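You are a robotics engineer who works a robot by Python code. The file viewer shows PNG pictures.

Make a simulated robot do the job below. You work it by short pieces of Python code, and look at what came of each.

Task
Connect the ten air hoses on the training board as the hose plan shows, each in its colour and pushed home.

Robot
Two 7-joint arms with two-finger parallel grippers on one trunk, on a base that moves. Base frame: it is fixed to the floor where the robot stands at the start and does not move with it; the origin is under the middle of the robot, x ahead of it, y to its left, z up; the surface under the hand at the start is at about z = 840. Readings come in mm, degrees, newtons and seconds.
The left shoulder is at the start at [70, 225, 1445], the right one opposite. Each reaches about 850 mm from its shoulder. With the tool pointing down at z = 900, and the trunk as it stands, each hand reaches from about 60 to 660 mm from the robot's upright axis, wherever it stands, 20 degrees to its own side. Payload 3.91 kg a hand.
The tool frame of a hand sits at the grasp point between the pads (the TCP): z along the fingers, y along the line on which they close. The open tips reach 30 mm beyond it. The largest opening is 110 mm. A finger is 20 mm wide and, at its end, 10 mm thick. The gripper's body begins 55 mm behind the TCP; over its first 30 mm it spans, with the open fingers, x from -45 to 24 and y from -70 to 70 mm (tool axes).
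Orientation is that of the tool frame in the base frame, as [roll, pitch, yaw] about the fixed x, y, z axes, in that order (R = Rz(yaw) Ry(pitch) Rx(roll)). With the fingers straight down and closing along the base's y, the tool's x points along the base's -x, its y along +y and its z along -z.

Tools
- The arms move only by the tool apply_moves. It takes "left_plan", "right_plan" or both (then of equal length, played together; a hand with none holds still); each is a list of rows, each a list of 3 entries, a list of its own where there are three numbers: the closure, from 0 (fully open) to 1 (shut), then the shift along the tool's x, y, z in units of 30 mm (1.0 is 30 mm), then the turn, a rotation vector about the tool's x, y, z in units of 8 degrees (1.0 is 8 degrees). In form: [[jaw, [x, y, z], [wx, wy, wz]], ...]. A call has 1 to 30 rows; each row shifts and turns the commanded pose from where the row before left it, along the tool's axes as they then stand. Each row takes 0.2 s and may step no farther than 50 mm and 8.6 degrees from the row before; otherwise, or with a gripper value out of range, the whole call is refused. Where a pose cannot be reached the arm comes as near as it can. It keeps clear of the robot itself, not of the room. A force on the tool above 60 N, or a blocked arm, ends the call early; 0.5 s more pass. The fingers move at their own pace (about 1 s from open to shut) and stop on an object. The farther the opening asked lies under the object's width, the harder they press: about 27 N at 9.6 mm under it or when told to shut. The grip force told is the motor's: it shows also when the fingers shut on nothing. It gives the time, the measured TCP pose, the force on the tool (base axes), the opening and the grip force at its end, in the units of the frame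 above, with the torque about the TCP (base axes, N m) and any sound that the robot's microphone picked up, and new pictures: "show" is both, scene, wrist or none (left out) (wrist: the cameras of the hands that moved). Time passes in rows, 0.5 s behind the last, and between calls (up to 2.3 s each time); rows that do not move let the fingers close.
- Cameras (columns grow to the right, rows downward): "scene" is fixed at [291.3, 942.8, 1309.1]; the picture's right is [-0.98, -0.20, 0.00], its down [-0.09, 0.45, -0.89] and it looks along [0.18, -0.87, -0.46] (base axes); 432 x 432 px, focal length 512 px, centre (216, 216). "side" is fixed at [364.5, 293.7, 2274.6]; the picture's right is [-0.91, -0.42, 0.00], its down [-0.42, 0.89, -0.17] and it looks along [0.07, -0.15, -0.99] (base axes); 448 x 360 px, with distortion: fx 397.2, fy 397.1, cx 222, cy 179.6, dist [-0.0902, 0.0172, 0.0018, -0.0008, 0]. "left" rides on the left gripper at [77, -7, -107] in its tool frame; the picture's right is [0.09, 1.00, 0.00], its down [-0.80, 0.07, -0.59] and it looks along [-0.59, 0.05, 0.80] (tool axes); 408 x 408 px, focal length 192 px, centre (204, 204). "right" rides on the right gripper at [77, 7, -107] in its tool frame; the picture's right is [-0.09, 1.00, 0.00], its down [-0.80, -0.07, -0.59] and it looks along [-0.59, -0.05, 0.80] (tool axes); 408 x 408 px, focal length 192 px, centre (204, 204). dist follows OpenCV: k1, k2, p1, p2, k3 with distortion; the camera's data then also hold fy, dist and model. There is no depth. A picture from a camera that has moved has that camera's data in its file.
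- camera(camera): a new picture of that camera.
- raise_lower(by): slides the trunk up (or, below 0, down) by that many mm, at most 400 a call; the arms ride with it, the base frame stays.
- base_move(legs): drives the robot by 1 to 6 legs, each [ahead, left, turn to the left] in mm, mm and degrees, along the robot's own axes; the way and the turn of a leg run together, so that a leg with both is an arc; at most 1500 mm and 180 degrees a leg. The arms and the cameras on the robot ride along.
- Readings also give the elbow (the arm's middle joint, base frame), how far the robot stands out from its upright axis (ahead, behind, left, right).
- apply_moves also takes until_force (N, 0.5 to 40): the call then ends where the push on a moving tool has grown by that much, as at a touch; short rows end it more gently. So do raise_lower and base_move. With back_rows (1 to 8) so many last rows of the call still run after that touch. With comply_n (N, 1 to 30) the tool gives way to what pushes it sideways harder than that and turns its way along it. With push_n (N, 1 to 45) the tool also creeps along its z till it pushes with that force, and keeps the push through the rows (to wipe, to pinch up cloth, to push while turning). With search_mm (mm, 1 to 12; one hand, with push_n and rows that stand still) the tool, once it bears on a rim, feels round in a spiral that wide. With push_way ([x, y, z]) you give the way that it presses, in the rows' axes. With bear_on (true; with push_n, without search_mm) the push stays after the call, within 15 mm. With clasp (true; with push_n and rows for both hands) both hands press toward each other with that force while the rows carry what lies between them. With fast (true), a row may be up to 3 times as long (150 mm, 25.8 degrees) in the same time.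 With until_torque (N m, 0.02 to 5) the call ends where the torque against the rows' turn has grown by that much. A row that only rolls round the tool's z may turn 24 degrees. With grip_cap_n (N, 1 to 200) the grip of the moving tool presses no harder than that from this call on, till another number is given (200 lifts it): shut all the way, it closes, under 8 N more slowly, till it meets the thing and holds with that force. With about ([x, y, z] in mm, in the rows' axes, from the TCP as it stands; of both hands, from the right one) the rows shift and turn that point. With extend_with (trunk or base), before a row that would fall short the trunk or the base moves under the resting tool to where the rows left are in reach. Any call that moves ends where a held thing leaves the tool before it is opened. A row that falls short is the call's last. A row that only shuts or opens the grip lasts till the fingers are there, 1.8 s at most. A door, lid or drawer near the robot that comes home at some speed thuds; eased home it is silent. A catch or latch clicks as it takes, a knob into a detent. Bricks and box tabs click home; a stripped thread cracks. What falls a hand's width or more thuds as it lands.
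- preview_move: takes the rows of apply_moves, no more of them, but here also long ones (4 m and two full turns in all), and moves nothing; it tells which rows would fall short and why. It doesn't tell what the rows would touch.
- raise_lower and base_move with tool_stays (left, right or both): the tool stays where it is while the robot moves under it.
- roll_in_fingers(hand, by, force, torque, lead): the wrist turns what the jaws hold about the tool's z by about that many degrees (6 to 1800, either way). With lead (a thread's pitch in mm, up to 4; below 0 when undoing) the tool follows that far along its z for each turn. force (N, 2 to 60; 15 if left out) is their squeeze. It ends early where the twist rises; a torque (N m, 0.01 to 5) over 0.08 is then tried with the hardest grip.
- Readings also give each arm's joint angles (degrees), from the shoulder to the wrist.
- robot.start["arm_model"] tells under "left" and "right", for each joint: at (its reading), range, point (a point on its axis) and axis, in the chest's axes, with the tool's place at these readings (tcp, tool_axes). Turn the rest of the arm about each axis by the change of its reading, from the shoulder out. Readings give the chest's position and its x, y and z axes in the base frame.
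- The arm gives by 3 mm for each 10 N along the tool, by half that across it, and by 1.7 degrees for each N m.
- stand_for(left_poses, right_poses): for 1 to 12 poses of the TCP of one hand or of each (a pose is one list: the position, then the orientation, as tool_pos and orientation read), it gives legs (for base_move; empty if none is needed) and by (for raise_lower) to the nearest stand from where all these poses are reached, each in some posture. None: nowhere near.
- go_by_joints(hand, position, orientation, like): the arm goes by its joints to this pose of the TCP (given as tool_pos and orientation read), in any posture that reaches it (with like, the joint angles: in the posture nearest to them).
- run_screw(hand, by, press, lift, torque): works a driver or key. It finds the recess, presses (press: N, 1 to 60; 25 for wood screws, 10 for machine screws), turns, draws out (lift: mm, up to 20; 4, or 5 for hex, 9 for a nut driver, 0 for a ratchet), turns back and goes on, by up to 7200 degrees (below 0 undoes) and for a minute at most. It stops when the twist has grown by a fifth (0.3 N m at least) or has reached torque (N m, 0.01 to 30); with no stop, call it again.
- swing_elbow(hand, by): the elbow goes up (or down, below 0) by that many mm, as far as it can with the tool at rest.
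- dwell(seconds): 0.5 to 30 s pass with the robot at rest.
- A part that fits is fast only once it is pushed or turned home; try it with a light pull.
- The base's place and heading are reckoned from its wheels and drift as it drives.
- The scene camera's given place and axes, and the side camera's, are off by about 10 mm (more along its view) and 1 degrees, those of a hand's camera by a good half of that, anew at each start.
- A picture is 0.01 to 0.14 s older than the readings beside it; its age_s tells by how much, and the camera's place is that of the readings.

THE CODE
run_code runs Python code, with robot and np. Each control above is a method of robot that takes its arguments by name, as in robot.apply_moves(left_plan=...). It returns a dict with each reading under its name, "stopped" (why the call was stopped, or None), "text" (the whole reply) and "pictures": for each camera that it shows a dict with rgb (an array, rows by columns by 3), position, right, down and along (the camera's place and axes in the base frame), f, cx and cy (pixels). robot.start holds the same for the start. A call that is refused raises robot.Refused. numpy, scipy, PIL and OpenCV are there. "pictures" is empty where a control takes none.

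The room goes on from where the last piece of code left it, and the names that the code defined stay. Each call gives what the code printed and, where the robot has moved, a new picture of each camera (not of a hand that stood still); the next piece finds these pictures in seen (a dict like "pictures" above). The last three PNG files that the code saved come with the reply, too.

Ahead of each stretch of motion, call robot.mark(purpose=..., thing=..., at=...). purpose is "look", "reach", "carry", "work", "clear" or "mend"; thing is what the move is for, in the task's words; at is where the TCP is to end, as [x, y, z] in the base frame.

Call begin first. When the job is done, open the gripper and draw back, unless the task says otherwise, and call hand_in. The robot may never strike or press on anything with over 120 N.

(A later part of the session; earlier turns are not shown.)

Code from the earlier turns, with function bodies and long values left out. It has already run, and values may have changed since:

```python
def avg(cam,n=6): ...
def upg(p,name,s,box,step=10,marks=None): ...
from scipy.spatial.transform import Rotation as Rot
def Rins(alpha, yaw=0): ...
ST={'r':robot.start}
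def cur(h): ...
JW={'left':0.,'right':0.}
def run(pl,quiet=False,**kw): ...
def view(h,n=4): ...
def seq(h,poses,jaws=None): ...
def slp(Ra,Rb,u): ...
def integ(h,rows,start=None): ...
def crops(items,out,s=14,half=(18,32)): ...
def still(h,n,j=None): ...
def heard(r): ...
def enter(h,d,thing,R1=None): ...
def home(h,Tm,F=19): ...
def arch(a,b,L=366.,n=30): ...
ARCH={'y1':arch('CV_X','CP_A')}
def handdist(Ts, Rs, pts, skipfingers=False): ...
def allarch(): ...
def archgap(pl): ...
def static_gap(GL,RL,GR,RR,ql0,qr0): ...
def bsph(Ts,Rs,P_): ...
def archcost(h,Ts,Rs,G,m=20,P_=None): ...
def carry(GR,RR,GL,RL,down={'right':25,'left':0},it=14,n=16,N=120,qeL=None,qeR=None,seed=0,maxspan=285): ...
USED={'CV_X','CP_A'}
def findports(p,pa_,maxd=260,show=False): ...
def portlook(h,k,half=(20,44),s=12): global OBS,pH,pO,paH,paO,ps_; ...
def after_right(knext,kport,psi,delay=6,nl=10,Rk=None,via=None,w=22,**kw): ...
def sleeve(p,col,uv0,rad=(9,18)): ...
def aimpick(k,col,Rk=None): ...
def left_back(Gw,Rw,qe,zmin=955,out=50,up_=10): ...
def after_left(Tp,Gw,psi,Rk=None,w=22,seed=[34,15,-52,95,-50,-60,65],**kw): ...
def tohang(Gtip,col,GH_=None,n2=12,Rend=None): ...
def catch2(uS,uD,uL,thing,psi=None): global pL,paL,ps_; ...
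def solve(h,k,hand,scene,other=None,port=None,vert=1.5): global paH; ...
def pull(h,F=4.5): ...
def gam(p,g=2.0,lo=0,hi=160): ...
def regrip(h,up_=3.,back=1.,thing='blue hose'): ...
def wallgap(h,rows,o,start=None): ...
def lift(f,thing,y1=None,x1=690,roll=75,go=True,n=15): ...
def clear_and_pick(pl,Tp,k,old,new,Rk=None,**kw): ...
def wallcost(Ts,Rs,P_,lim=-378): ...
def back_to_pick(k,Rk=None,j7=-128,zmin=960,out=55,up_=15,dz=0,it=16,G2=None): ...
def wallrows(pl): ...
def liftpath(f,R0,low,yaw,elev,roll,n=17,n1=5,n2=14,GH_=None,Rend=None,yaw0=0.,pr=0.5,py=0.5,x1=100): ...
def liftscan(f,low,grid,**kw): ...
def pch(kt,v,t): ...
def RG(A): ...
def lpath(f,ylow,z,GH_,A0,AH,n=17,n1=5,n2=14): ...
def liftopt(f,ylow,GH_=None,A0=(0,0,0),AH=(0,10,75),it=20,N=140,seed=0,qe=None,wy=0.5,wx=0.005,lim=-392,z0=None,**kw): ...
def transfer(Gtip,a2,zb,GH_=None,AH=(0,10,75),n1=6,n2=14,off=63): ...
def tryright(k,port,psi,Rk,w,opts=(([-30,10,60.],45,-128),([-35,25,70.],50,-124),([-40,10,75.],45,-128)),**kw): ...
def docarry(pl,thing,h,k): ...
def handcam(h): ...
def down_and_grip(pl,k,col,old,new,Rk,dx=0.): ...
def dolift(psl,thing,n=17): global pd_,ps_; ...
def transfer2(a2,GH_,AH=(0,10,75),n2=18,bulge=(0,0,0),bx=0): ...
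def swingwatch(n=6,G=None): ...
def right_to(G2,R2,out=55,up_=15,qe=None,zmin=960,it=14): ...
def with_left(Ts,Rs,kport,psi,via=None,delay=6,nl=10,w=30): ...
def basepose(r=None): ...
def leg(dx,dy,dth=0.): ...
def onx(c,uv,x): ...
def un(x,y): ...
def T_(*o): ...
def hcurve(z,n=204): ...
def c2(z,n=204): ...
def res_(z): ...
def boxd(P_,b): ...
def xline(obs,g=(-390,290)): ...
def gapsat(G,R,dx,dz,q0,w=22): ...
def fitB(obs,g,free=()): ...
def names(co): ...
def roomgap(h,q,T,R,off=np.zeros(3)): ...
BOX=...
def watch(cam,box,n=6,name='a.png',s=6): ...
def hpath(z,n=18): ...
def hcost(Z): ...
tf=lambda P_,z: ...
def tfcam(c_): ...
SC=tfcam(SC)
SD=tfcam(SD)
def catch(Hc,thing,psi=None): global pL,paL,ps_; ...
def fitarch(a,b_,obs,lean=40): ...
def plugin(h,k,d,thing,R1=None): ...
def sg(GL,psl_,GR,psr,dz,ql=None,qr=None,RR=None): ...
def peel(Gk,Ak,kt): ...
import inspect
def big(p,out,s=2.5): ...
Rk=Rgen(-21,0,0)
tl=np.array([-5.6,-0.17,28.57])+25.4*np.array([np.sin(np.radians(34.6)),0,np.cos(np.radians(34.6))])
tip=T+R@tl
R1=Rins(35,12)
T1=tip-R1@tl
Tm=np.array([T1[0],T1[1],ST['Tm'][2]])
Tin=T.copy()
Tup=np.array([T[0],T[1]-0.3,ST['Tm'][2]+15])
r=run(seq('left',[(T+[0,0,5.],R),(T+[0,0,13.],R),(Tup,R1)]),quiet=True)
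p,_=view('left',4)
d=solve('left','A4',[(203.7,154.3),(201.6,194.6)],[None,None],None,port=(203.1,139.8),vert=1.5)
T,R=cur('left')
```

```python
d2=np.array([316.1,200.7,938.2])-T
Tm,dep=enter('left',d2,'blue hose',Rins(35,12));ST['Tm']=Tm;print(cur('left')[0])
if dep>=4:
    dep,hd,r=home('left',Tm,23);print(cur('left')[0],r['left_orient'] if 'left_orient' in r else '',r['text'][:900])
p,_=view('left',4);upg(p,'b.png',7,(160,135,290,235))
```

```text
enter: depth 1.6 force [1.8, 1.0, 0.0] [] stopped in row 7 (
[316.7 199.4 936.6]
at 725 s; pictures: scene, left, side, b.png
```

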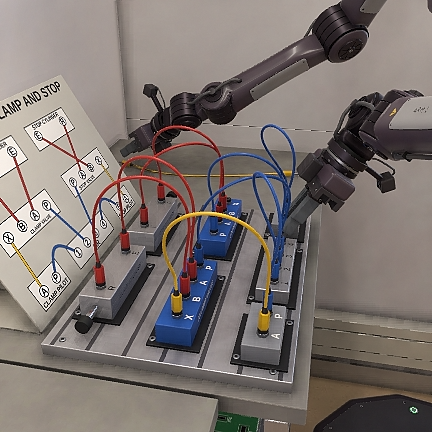

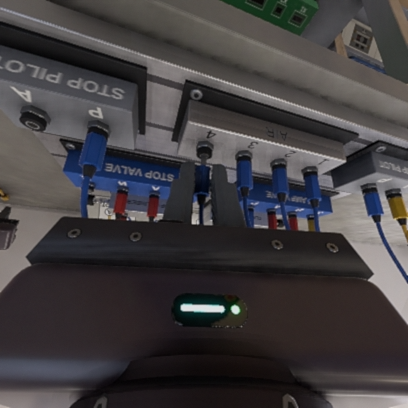

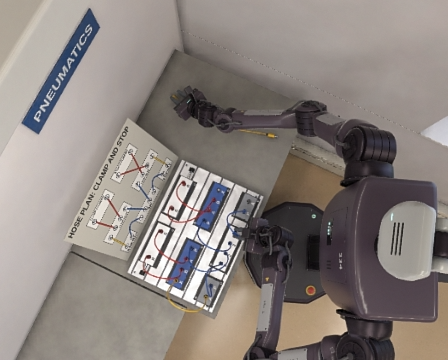

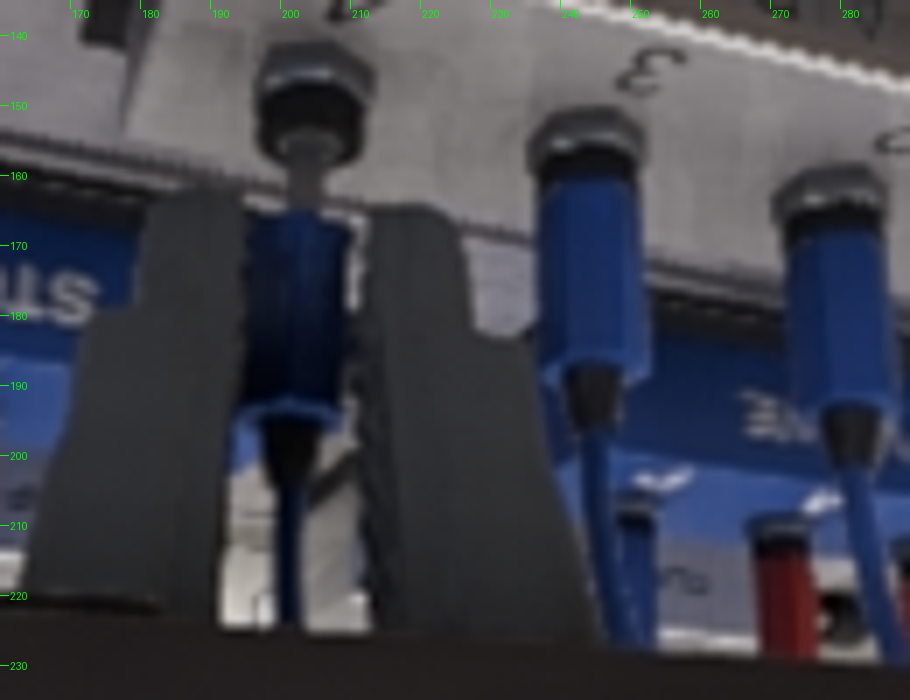

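```python
T,R=cur('left');print(Rot.from_matrix(R).as_euler('xyz',degrees=True))
robot.mark(purpose='work',thing='blue hose',at=[317.1,200.2,924.])
r=run(seq('left',[(T+[0.5,0.8,-z],R) for z in(1,4,7,10,13,16,19,22,25,28)]),quiet=True,until_force=23)
print(r['text'][:1100]);print(cur('left')[0])
p,_=view('left',4);upg(p,'b.png',7,(160,135,290,235))
```

```text
[ 179.7   35.3 -168.1]
t: 727.3
left_tool_pos: [317.4, 199.4, 924.4]
left_orientation: [-179.8, 35.6, -167.6]
left_force: [-1.8, 0.7, 2.0]
left_ft_torque: [0.06, 0.02, -0.04]
left_gripper_width: 12.0
left_gripper_force: 27.1
left_joint angles: [43.0, 21.5, -109.5, 104.2, 5.7, -77.5, 97.1]
left_elbow: [135.7, 509.6, 1198.4]
right_tool_pos: [720.3, -173.8, 894.3]
right_orientation: [-179.6, -54.8, -21.1]
right_force: [0.2, -0.4, -0.3]
right_ft_torque: [-0.01, 0.02, -0.02]
right_gripper_width: 24.8
right_gripper_force: 0.1
right_joint angles: [14.3, 32.1, -22.5, 55.2, 15.9, -29.4, -124.7]
right_elbow: [258.6, -186.2, 1167.2]
left joints allow a turn about the tool's z of: [240.0, -190.0]
trunk travel left (down, up): [-908.0, 32.0]
robot x, y, heading: [-10.6, 127.7, 18.9]
stands out: [629.0, 265.0, 384.0, 557.0]
chest position: [-4.4, 125.4, 1412.9]
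chest axes: [[0.9454, 0.326, -0.0026], [-0.326, 0.9454, 0.0013], [0.0029, -0.0003, 1.0]]
heard: snap
stopped in row 10 (left hand): the force on the tool changed by as much as was asked; the commanded pose now lies on the row's line, as far along as the tool got
[317.4 199.4 924.4]
at 727 s; pictures: scene, left, side, b.png
```

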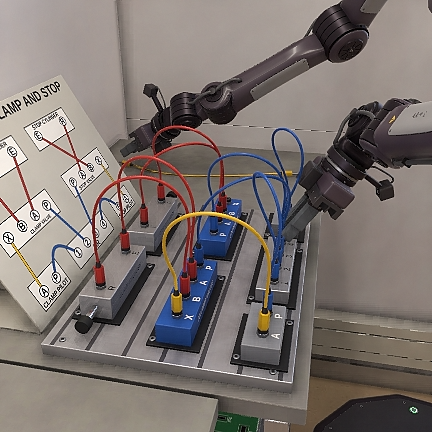

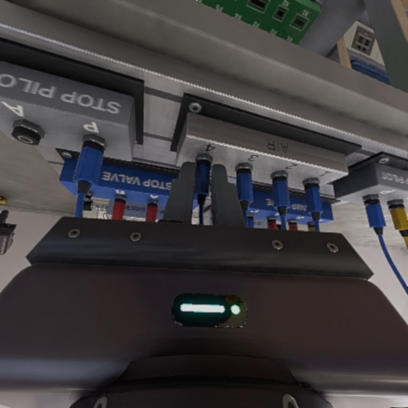

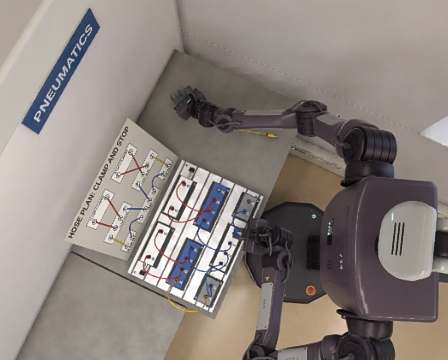

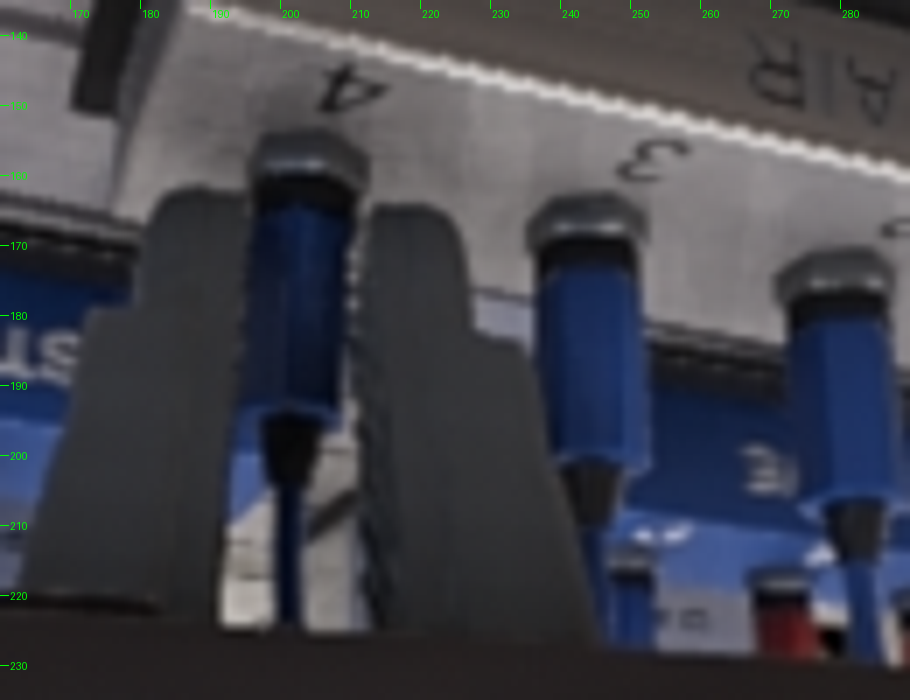

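```python
u,st=pull('left');print(u,st,cur('left')[0])
p,_=view('left',4);upg(p,'b.png',7,(160,135,290,235))
```

```text
pull: rose 8.6 force [0.5, -2.6, 0.0] [] NOT STOPPED
8.600000000000023 False [317.3 200.1 933. ]
at 729 s; pictures: scene, left, side, b.png
```

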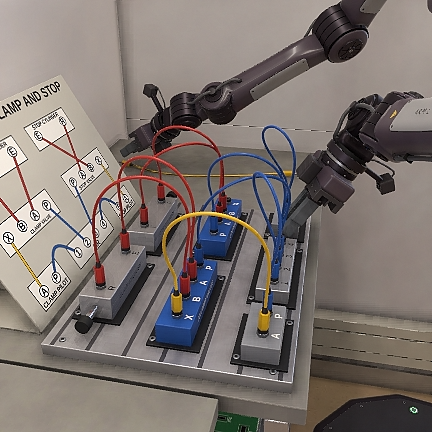

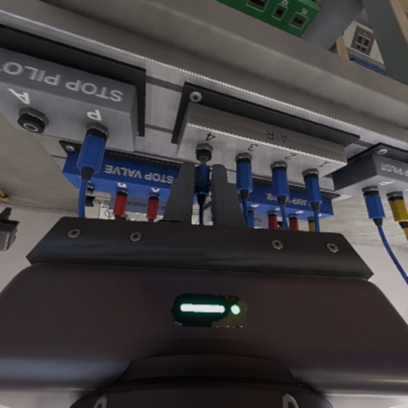

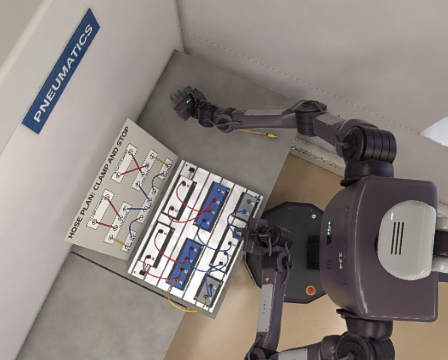

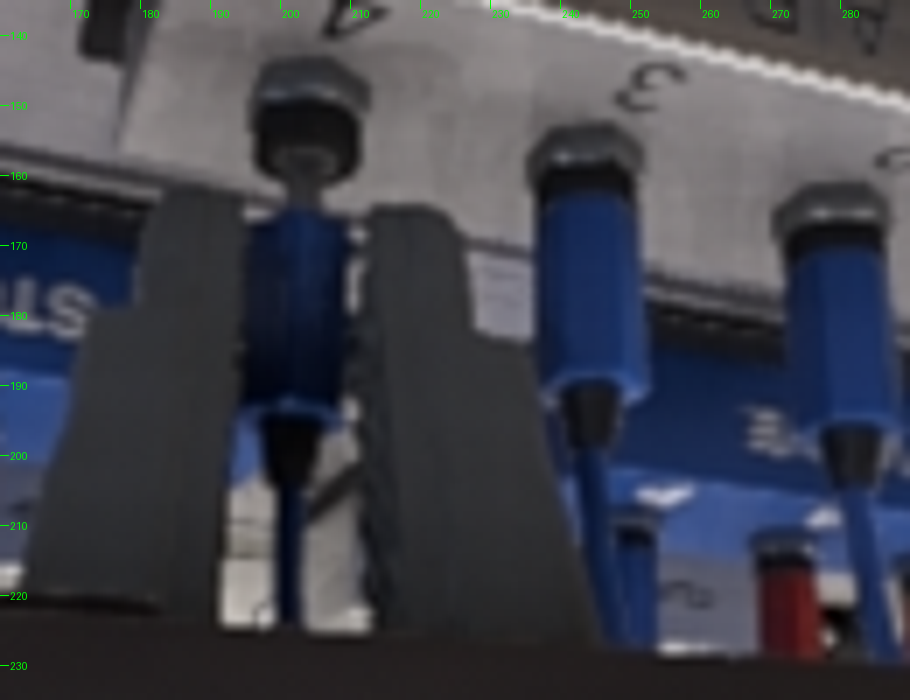

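```python
T,R=cur('left');R1=Rins(35,12)
Tup=np.array([T[0],T[1]-0.5,938.2+18])
robot.mark(purpose='mend',thing='blue hose',at=list(Tup))
r=run(seq('left',[(T+[0,0,5.],R),(T+[0,0,14.],R),(Tup,R)]),quiet=True);print(cur('left')[0],r['left_force'],heard(r))
T2,R2=cur('left')
# back down the same commanded line
robot.mark(purpose='work',thing='blue hose',at=[317.1,200.2,924.])
dz=[5,10,14,17,20,23,26,29,32]
r=run(seq('left',[(T2+[0,0,-z],R2) for z in dz]),quiet=True,until_force=8);print('enter',cur('left')[0],r['left_force'],heard(r),r['stopped'])
```

```text
[317.2 199.9 958. ] [-0.7, 0.0, -0.4] []
enter [316.8 200.1 929.1] [-0.4, -1.3, -0.1] [] stopped in row 9 (left hand): the force on the tool changed by as much as was asked; the commanded pose now lies on the row's line, as far along as the tool got
at 733 s; pictures: scene, left, side
```

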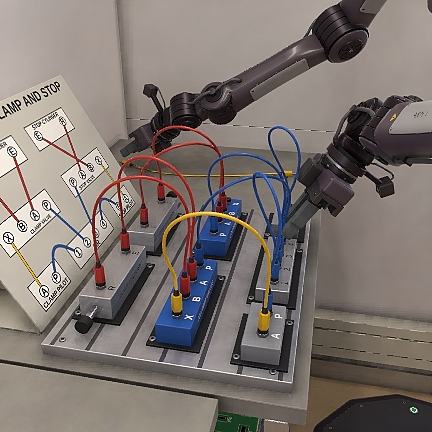

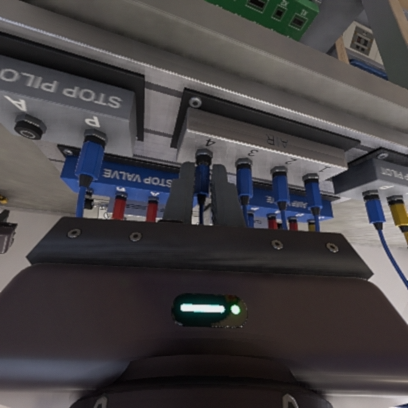

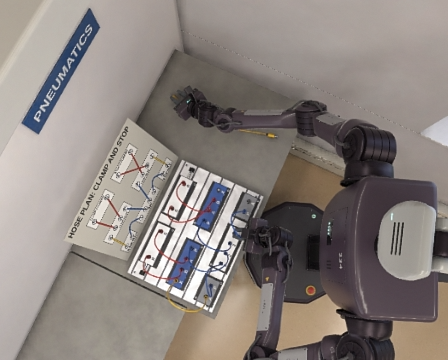

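```python
T,R=cur('left')
r=run(still('left',8),quiet=True,push_n=30,push_way=[float(v) for v in R.T@np.array([0,0,-1.])])
print(r['text'][:420]);print([l for l in r['text'].split('\n') if 'heard' in l or 'stopp' in l or 'went' in l or 'mean' in l]);print(cur('left')[0])
p,_=view('left',4);upg(p,'b.png',7,(160,135,290,235))
```

```text
t: 734.9
left_tool_pos: [315.4, 198.9, 923.3]
left_orientation: [-179.9, 36.4, -167.3]
left_force: [-5.7, 5.3, 29.0]
left_mean force: [-4.8, 3.94, 21.98]
left_ft_torque: [0.28, -0.4, 0.12]
left_gripper_width: 12.0
left_gripper_force: 26.6
left_joint angles: [43.5, 20.6, -110.8, 103.4, 7.9, -77.9, 96.4]
left_elbow: [137.7, 507.7, 1200.1]
right_tool_pos: [719.3, -173.5, 895.0]
right_orientation: [-179.8, -54.9, -21.2]

['left_mean force: [-4.8, 3.94, 21.98]', 'right_mean force: [0.0, 0.16, -0.03]', 'heard: snap']
[315.4 198.9 923.3]
at 735 s; pictures: scene, left, side, b.png
```

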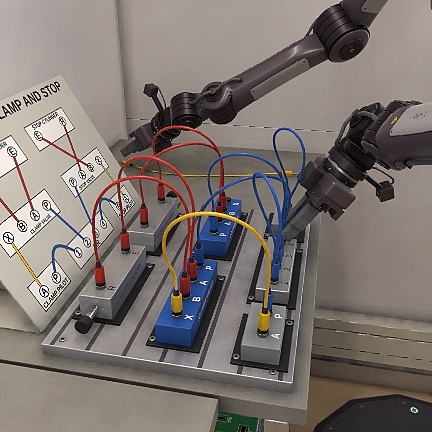

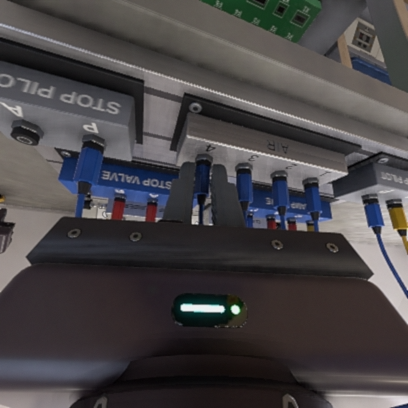

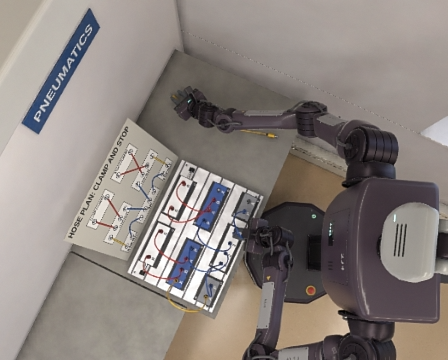

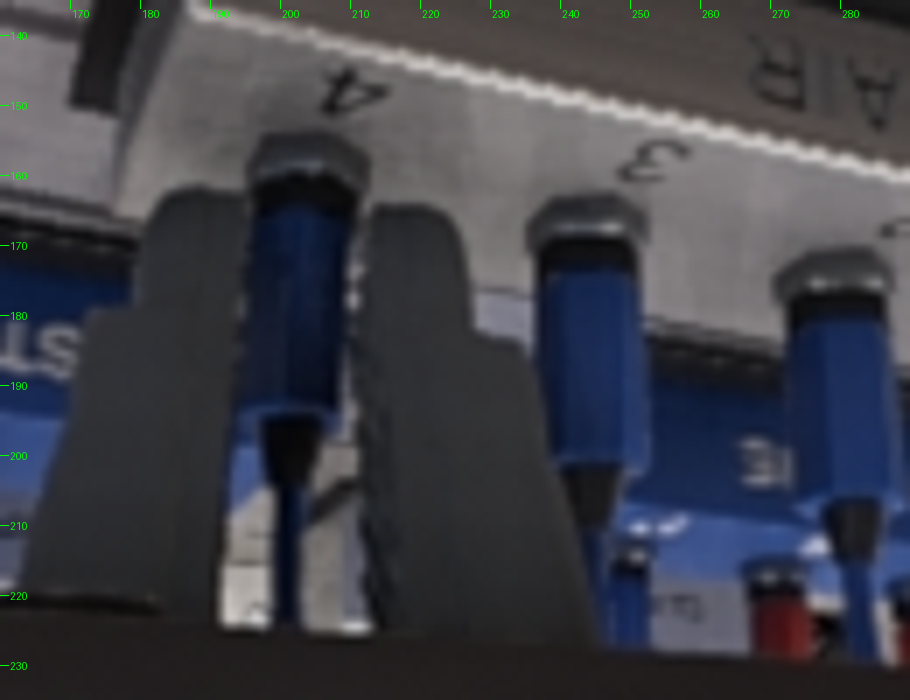

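```python
def upstep(h,dz,n=1,**kw):
    R=cur(h)[1];v=[float(x) for x in R.T@np.array([0,0,dz/n/30.])]
    r=run({h+'_plan':[[JW[h],v,[0,0,0]]]*n},quiet=True,**kw);print('up',dz,cur(h)[0],r[h+'_force'],heard(r),(r['stopped'] or '')[:20]);return r
z0=cur('left')[0][2]
r=upstep('left',7.0,2)
for i in range(6):
    if r['left_force'][2]<-4 or cur('left')[0][2]>z0+4: break
    r=upstep('left',max(1.2,min(3,r['left_force'][2]*0.3+1.0)))
```

```text
up 7.0 [315.8 199.  923.5] [-2.8, 2.9, 9.9] [] 
up 3 [315.9 199.1 923.7] [-2.1, 1.1, 2.9] [] 
up 1.87 [316.9 199.  924.2] [-0.6, -1.6, -0.3] [] 
up 1.2 [317.2 198.8 924.3] [-1.4, 2.8, -1.8] [] 
up 1.2 [317.3 198.8 924.4] [-2.8, 2.9, -3.6] [] 
up 1.2 [317.3 198.9 924.5] [-1.7, 0.6, -5.2] []
at 738 s; pictures: scene, side
```

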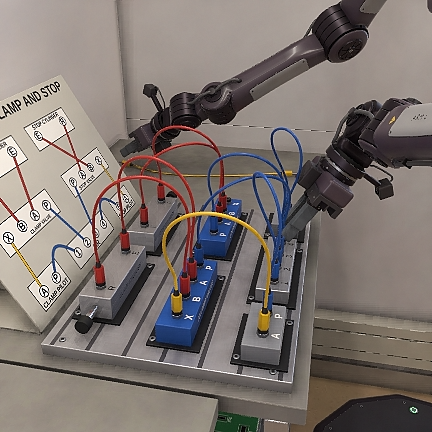

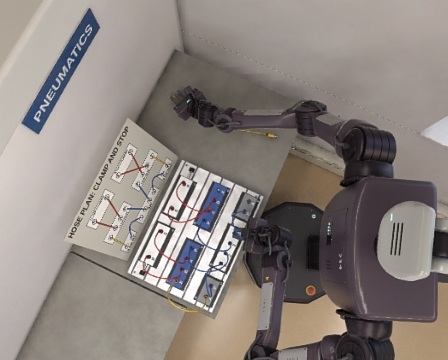

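```python
r=upstep('left',1.6)
p,_=view('left',4);upg(p,'b.png',7,(160,135,290,235))
```

```text
up 1.6 [315.7 199.1 926.1] [-2.2, 0.5, -4.2] []
at 739 s; pictures: scene, side, b.png
```

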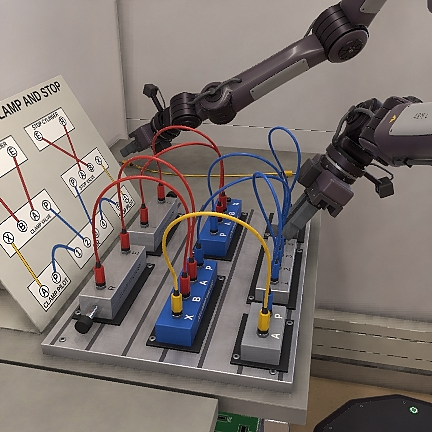

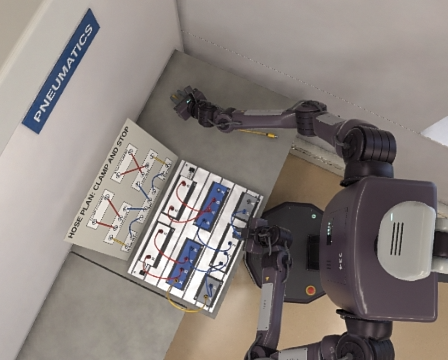

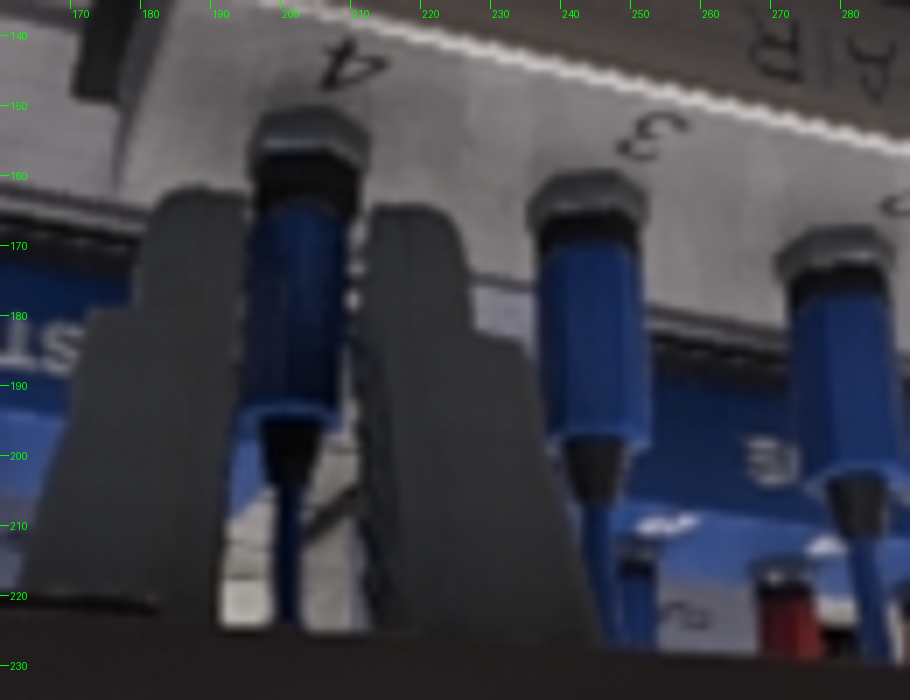

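```python
robot.mark(purpose='mend',thing='blue hose',at=[317.1,199.2,924.])
for dz in (-1.5,-1.5,-2,-2,-2,-2,-2):
    r=upstep('left',dz)
    if r['left_force'][2]>20: break
```

```text
up -1.5 [315.6 199.1 926.4] [-3.6, 2.2, 0.3] [] 
up -1.5 [315.5 199.  926.4] [-4.0, 3.6, 0.0] [] 
up -2 [315.4 198.9 926.3] [-4.0, 4.6, 3.3] [] 
up -2 [315.3 198.9 926.2] [-3.8, 4.8, 8.5] [] 
up -2 [315.8 199.2 925.6] [-5.2, 5.6, 9.2] [] 
up -2 [316.3 199.3 924.4] [-5.8, 6.4, 9.8] [] 
up -2 [316.2 199.3 924. ] [-4.7, 6.2, 15.7] []
at 742 s; pictures: scene, left, side
```

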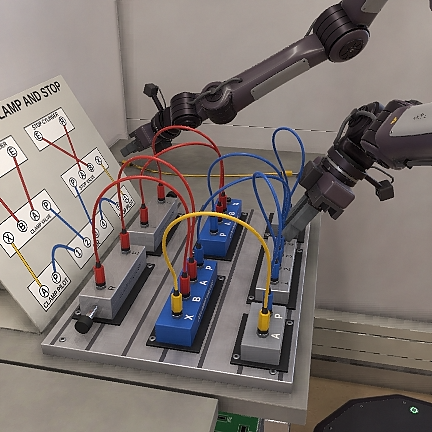

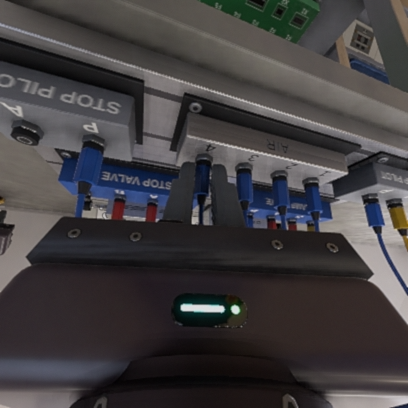

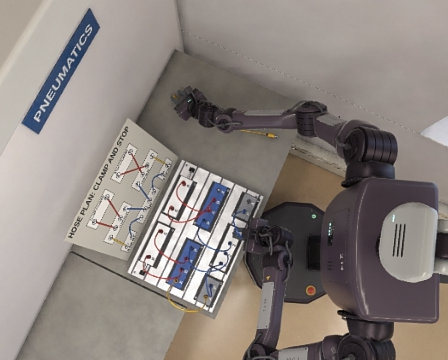

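```python
def step(h,v,n=1,**kw):
    R=cur(h)[1];v_=[float(x) for x in R.T@np.array(v,float)/n/30.]
    r=run({h+'_plan':[[JW[h],v_,[0,0,0]]]*n},quiet=True,**kw);print('step',np.round(v,1),cur(h)[0],r[h+'_force'],r[h+'_ft_torque'],heard(r),(r['stopped'] or '')[:20]);return r
robot.mark(purpose='work',thing='blue hose',at=[316.2,199.8,923.5])
r=step('left',[-0.8,1.6,-3.0])
p0,_=view('left',4);upg(p0,'b.png',7,(160,135,290,235))
r=step('left',[0,0,9.5],2)
for i in range(5):
    f=r['left_force']
    if f[2]<-2.8: break
    r=step('left',[0.2*f[0],0.2*f[1],max(1.0,min(3,f[2]*0.35+1.2))])
p,_=view('left',4);upg(p,'c.png',7,(160,135,290,235))
```

```text
step [-0.8  1.6 -3. ] [316.  199.3 923.9] [-4.5, 6.9, 22.3] [0.3, -0.32, 0.14] [] 
step [0.  0.  9.5] [316.5 199.7 924.3] [-3.4, 0.5, 0.3] [-0.04, 0.12, -0.02] [] 
step [-0.7  0.1  1.3] [316.8 199.6 924.3] [0.8, -1.1, -2.3] [-0.08, 0.07, -0.05] [] 
step [ 0.2 -0.2  1. ] [316.7 199.5 924.3] [0.8, -0.6, -1.3] [-0.1, 0.07, 0.0] [] 
step [ 0.2 -0.1  1. ] [316.8 199.5 924.3] [-2.3, -2.6, -2.8] [-0.11, 0.24, -0.08] [] 
step [-0.5 -0.5  1. ] [318.  200.3 925.3] [0.5, -1.7, -5.0] [-0.12, 0.13, -0.04] []
at 745 s; pictures: scene, side, b.png, c.png
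```

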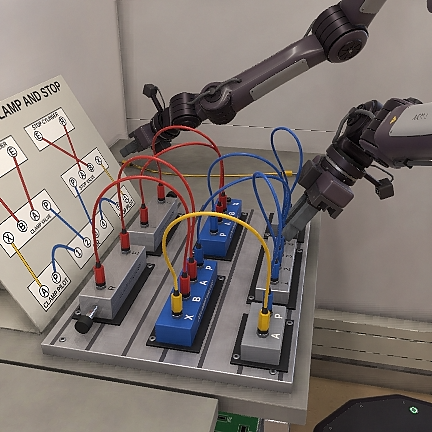

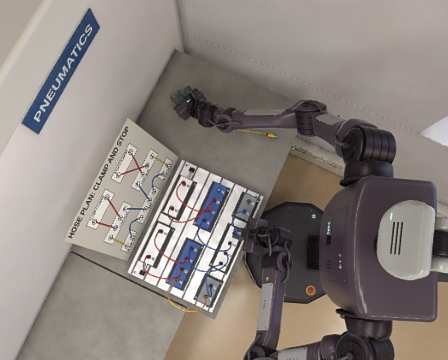

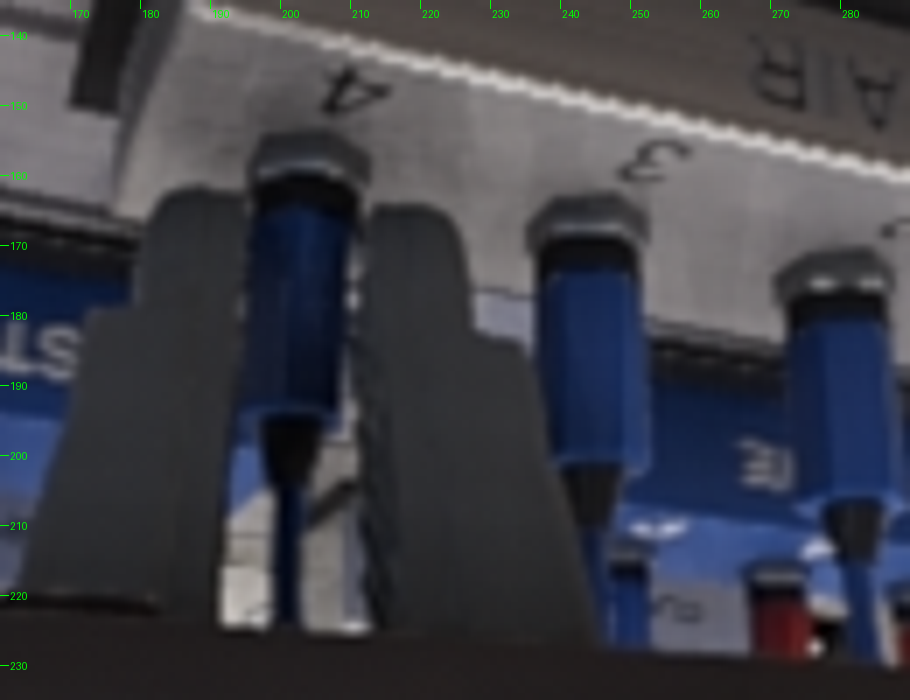

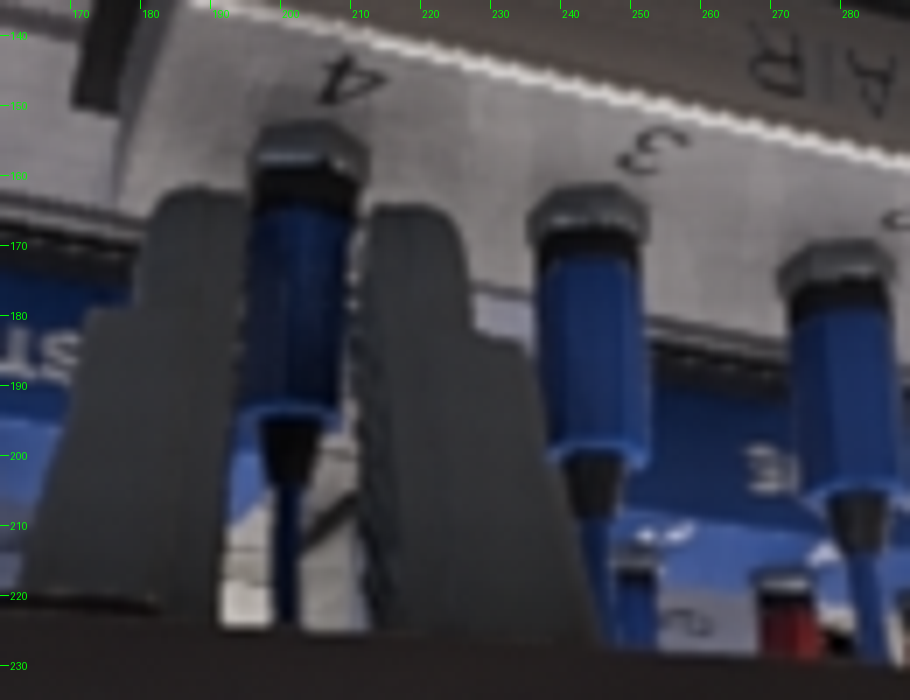

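```python
robot.mark(purpose='work',thing='blue hose',at=[316.4,199.6,924.])
T,R=cur('left')
r=run(seq('left',[(T+[0,0,-z],R) for z in(3,6,9,12,15,18)]),quiet=True,until_force=23);print(cur('left')[0],r['left_force'],heard(r),r['stopped'])
p,_=view('left',4);upg(p,'c.png',7,(160,135,290,235))
USED.add('A4')
ps_=avg('scene',3);pd_=avg('side',3)
print(list(ARCH))
upg(ps_,'a.png',6,(200,110,320,260));upg(pd_,'b.png',9,(205,190,275,280))
```

```text
[317.2 200.4 924.1] [-0.4, 0.1, 1.3] [] stopped in row 6 (left hand): the force on the tool changed by as much as was asked; the commanded pose now lies on the row's line, as far along as the tool got
['y1', 'r1', 'r2', 'b1', 'b1x', 'b2', 'b3', 'r3', 'r4']
at 747 s; pictures: scene, side, c.png, a.png, b.png
```

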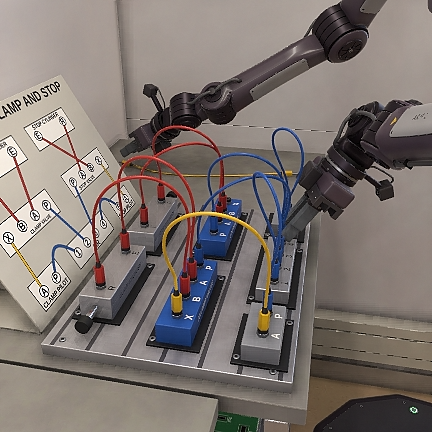

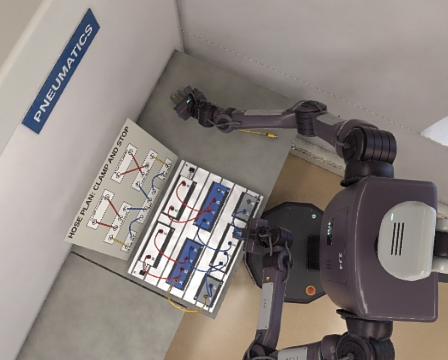

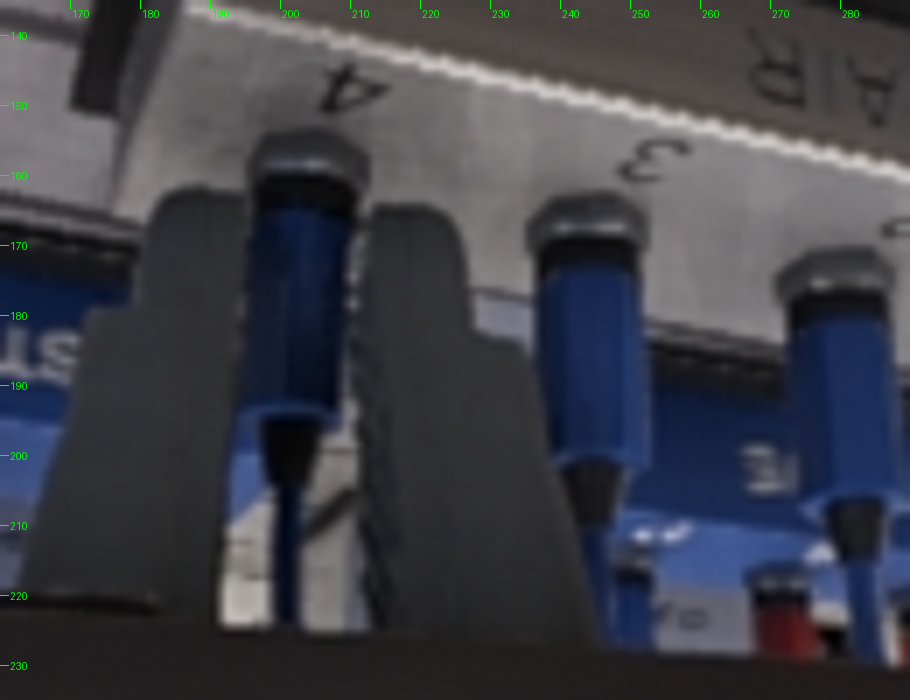

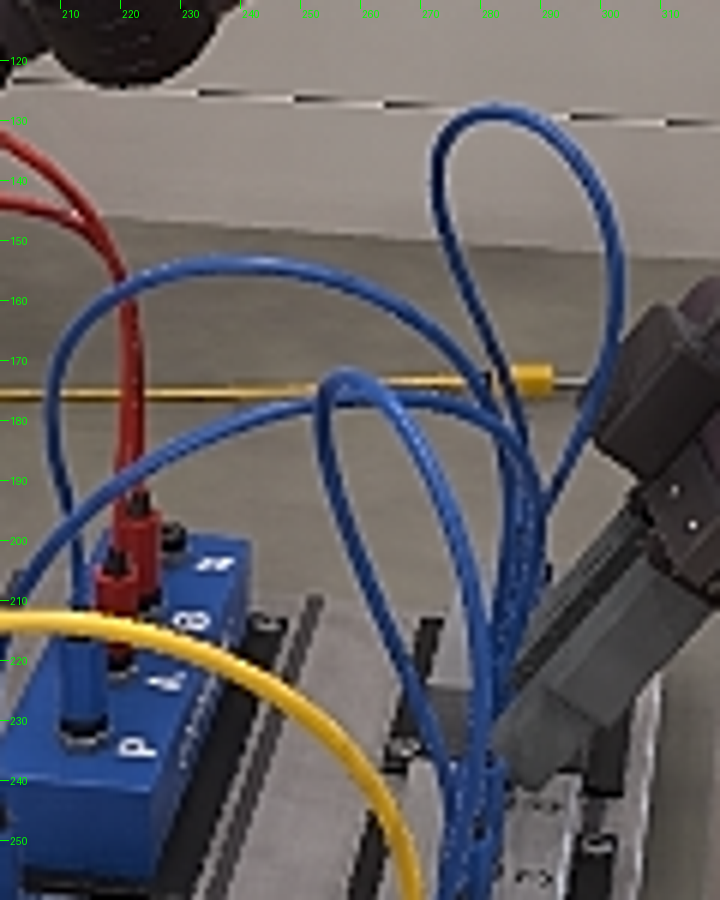

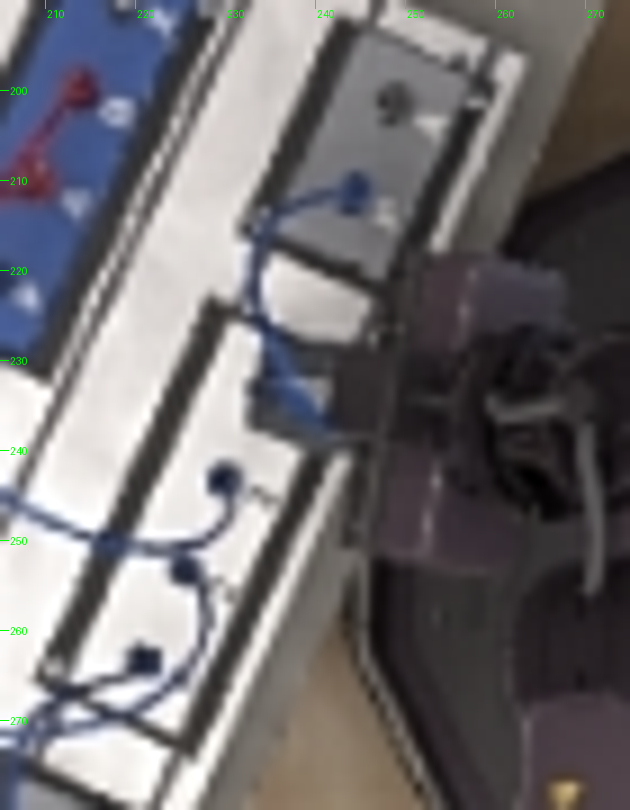

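```python
s_pts=np.array([(520,440),(490,360),(460,280),(440,200),(438,160),(460,125),(500,112),(550,130),(590,180),(615,250),(612,330),(590,410),(555,490)])/6.+[200,110]-0.5
d_pts=np.array([(330,195),(300,200),(270,225),(255,280),(265,340),(290,390),(320,425)])/9.+[205,190]-0.5
ARCH['b4']=fitarch('SP_P','A4',[(SC,s_pts),(SD,d_pts)],lean=0)
Tp=aimpick('f5','y',Rk);print(Tp,cur('right')[0])
pd_=avg('side',4);ps_=avg('scene',4);upg(pd_,'a.png',6,(160,85,290,150))
```

```text
SP_P A4 rms 0.67 len 354.0 [[334.0, 122.0, 929.0], [322.0, 120.0, 963.0], [313.0, 121.0, 997.0], [321.0, 122.0, 1033.0], [342.0, 135.0, 1058.0], [362.0, 162.0, 1059.0], [356.0, 191.0, 1041.0], [343.0, 214.0, 1015.0], [325.0, 219.0, 986.0], [324.0, 211.0, 956.0], [336.0, 204.0, 924.0]]
plug seen [ 747.37 -182.13  846.  ] was [ 747. -182.  846.] size [12.25 23.75]
[ 731.55 -176.06  867.14] [ 720.3 -175.4  895.2]
at 747 s; pictures: b.png, a.png
```

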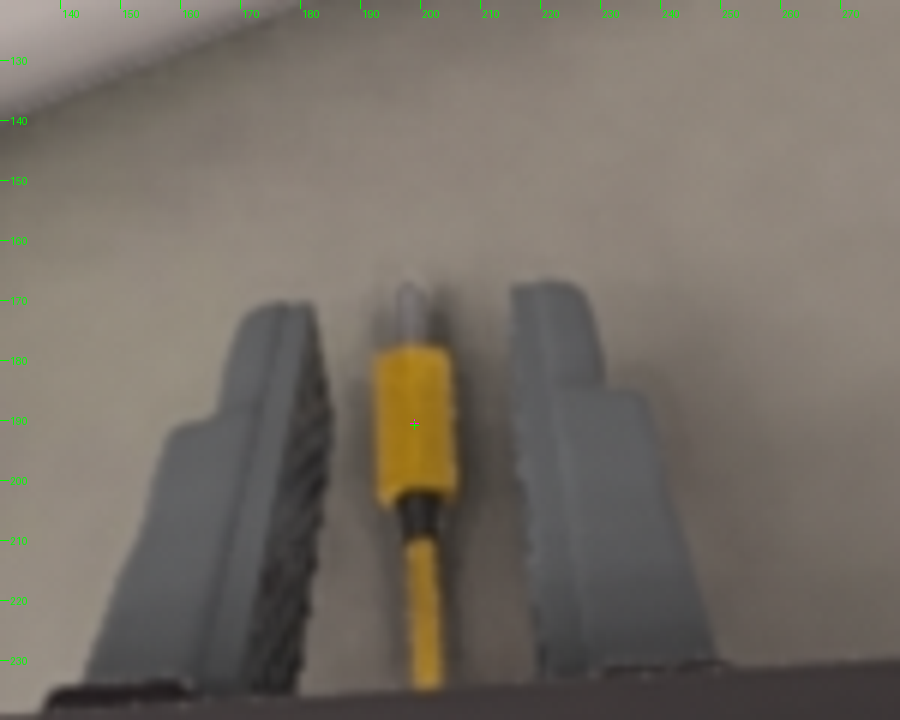

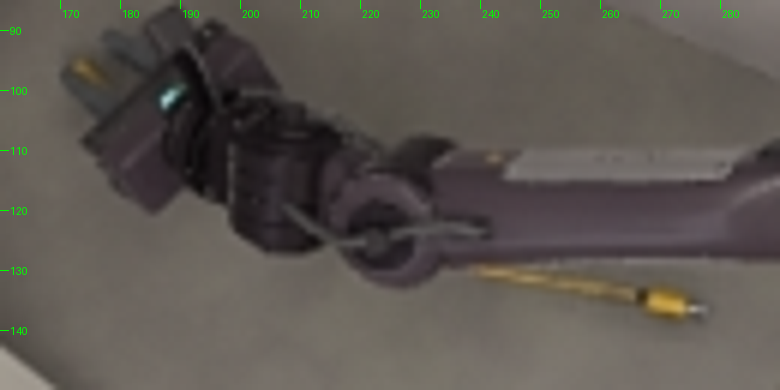

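```python
src=inspect.getsource(fitarch).replace('def fitarch(a,b_,obs,lean=40):','def fitarch2(a,b_,obs,lean=40,sx=0):').replace('z0[0,1]=lean;','z0[0,1]=lean;z0[1,0]=sx;')
exec(src)
ARCH['b4']=fitarch2('SP_P','A4',[(SC,s_pts),(SD,d_pts)],lean=0,sx=35)
crops([(ps_,SC,ARCH['b4']),(pd_,SD,ARCH['b4'])],'a.png',s=6,half=(45,70))
```

```text
SP_P A4 rms 0.22 len 370.0 [[334.0, 122.0, 929.0], [340.0, 127.0, 964.0], [351.0, 139.0, 998.0], [361.0, 155.0, 1030.0], [361.0, 177.0, 1061.0], [344.0, 202.0, 1080.0], [320.0, 221.0, 1068.0], [313.0, 221.0, 1033.0], [320.0, 213.0, 997.0], [330.0, 208.0, 961.0], [336.0, 204.0, 924.0]]
at 747 s; pictures: a.png
```

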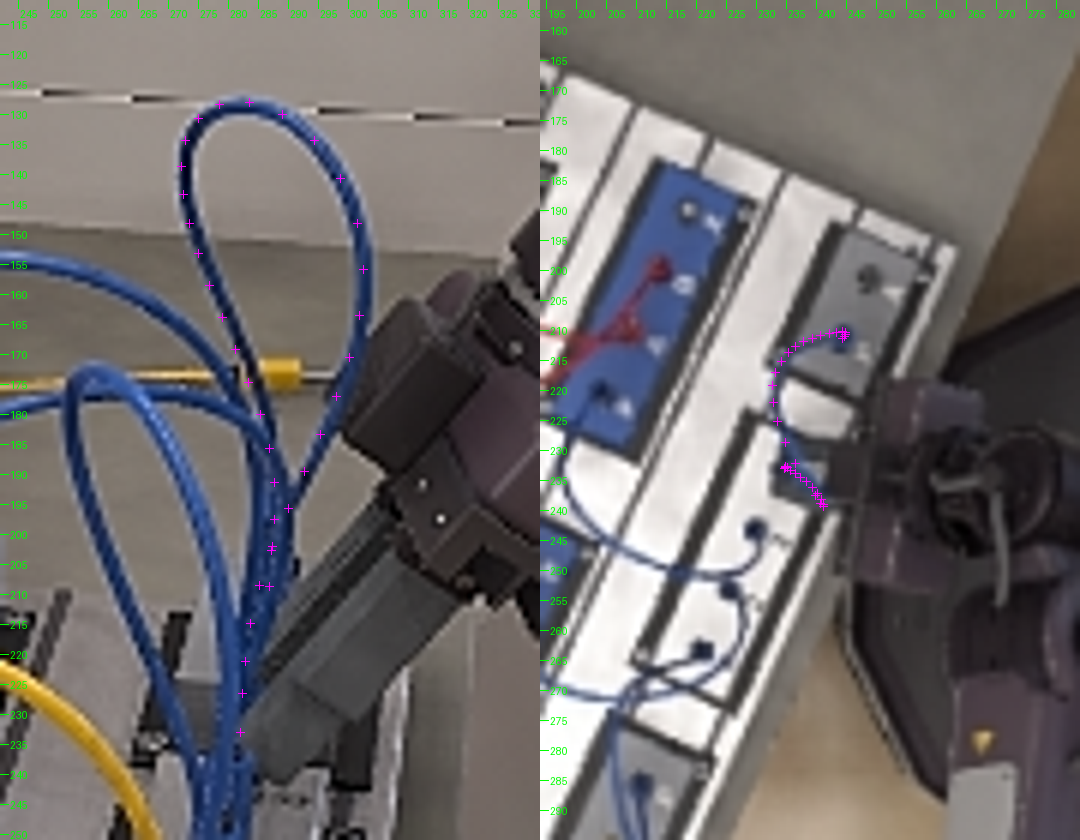

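```python
psiG=-35;Gw=np.array([415,40,1055.])
pl,ok=after_left(Tp,Gw,psiG,Rk=Rk,w=25,seed=[45,-5,-70,85,-45,-55,70]);print(ok,len(pl['left_plan']))
```

```text
cost 57.0 [ -30. -115.   71.  -15.   -5.  -20.    6.   -2.   29.  -25.   -2.   -0.]
[[330, 203, 918], [310, 176, 970], [321, 118, 1009], [357, 74, 1045], [405, 52, 1054], [415, 40, 1055]]
left end q [ 32.   0. -65.  99. -56. -66.  76.] min margin [97. 23. 37. 24. 28. 31. 77.] err 0.0 elbow y min 398 z min 1160 end elbow [ 147.  398. 1162.]
right end q [  20.   29.  -25.   44.   16.  -24. -125.] min margin [ 80.  52. 122.  42.  68.  86.  47.] err 0.0 elbow y min -184 z min 1166 end elbow [ 278. -160. 1166.]
hose span (of 325) [524, 541, 523, 499, 459, 437]
gap 104
left to arches [-3, 1, 12, 17, 26, 22, 34, 31, 23, 42, 58, 66] tip 11
(12, 'every row is in reach')
True 12
at 747 s; pictures: scene, side
```

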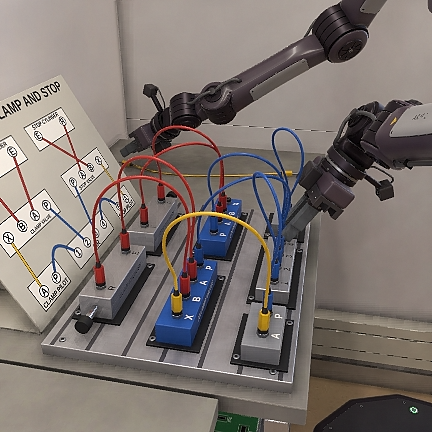

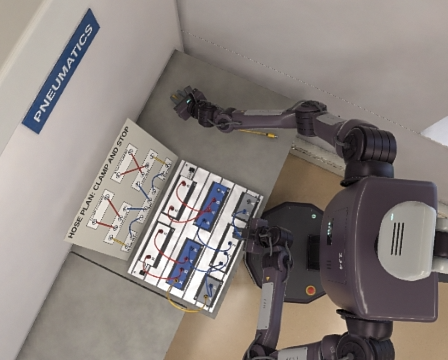

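```python
print(BOX)
def finegap(h,rows,pts,sub=4,w0=12):
    ps=[cur(h)]+integ(h,rows);ws=[w0]+[max(12,110*(1-r_[0])) for r_ in rows];out=[]
    for i in range(1,len(ps)):
        m=1e9
        for u in np.arange(1,sub+1)/sub:
            T=ps[i-1][0]*(1-u)+ps[i][0]*u;R=slp(ps[i-1][1],ps[i][1],u);w=ws[i]
            Bx=np.vstack([[0,w/2+5,15,10,5,15],[0,-w/2-5,15,10,5,15],[0,w/2+7,-27,11,8,28],[0,-w/2-7,-27,11,8,28],BOX[2:]])
            q=(pts-T)@R;d=np.abs(q[:,None]-Bx[:,:3])-Bx[:,3:];sd=np.linalg.norm(np.clip(d,0,None),axis=-1)+np.minimum(d.max(-1),0);m=min(m,sd.min()-2.2)
        out.append(int(round(m)))
    return out
def dense(P_,k=4):
    u=np.arange(len(P_));v=np.linspace(0,len(P_)-1,k*len(P_));return np.array([np.interp(v,u,P_[:,j]) for j in range(3)]).T
for k in ARCH: print(k,finegap('left',pl['left_plan'],dense(ARCH[k])))
```

```text
[[   0.    0.   19.   10.   21.   11.]
 [   0.    0.  -22.   11.   28.   32.]
 [   0.    0.  -63.   24.   68.    9.]
 [   0.    0.  -88.   24.   62.   17.]
 [ -34.    0.  -82.   11.   35.   25.]
 [   0.    0. -120.   33.   33.   15.]
 [   0.    0. -165.   42.   42.   35.]
 [  84.    0. -116.   16.   20.   16.]
 [  55.    0. -128.   22.    8.   12.]]
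y1 [181, 181, 185, 196, 213, 232, 249, 261, 265, 269, 281, 291]
r1 [196, 197, 204, 218, 230, 239, 246, 250, 247, 248, 253, 260]
r2 [168, 169, 177, 190, 208, 216, 220, 216, 210, 211, 213, 217]
b1 [54, 55, 62, 74, 85, 95, 108, 120, 124, 135, 154, 157]
b1x [65, 67, 75, 92, 103, 110, 119, 128, 130, 135, 150, 163]
b2 [34, 35, 42, 57, 69, 80, 94, 106, 110, 119, 135, 143]
b3 [14, 14, 19, 33, 59, 82, 95, 104, 108, 119, 134, 143]
r3 [115, 116, 123, 127, 123, 112, 102, 92, 82, 80, 81, 86]
r4 [102, 103, 112, 119, 119, 111, 106, 98, 86, 80, 80, 80]
b4 [0, 1, 7, 13, 21, 22, 18, 29, 22, 25, 46, 60]
at 747 s; pictures: none, as the robot has not moved
```

```python
down_and_grip(pl,'f5','y','blue hose','yellow hose',Rk,dx=-1.0)
ps_=avg('scene',3);upg(ps_,'c.png',6,(200,110,320,260))
```

```text
t 750.8 stopped None chest [-2.9, 123.1, 1413.1]
left pos=[398.3, 52.0, 1070.9] orient=[-179.8, 34.7, 145.1] force=[0.4, 0.6, -0.5] torque=[-0.01, 0.0, -0.01] width=40.4 force=0.0 joint =[34.3, 1.2, -66.6, 98.6, -56.8, -64.4, 79.4] elbow=[155.8, 406.1, 1167.3]
right pos=[731.5, -174.9, 870.9] orient=[-179.9, -55.3, -20.9] force=[0.3, 0.1, -0.9] torque=[0.01, 0.04, -0.01] width=24.8 force=0.1 joint =[20.2, 28.5, -25.1, 43.1, 16.8, -23.2, -124.5] elbow=[281.9, -154.7, 1166.1]
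  | left joints allow a turn about the tool's z of: [260.0, -160.0]
  | right joints allow a turn about the tool's z of: [180.0, -160.0]
plug [ 747.13 -180.74  846.  ] [15.5  27.75] correction [-1.12  0.59 -3.76]
t 753.6 stopped None chest [-2.9, 123.0, 1413.1]
right pos=[731.7, -174.8, 866.2] orient=[179.7, -54.7, -20.6] force=[-0.4, -0.7, -0.4] torque=[-0.03, -0.04, 0.0] width=12.5 force=27.2 joint =[21.1, 28.0, -25.5, 41.4, 16.3, -22.8, -124.4] elbow=[279.9, -153.3, 1168.2]
  | right joints allow a turn about the tool's z of: [180.0, -160.0]
  | a touch in row 5; it went on from row 6
at 754 s; pictures: scene, right, left, side, b.png, a.png, c.png
```

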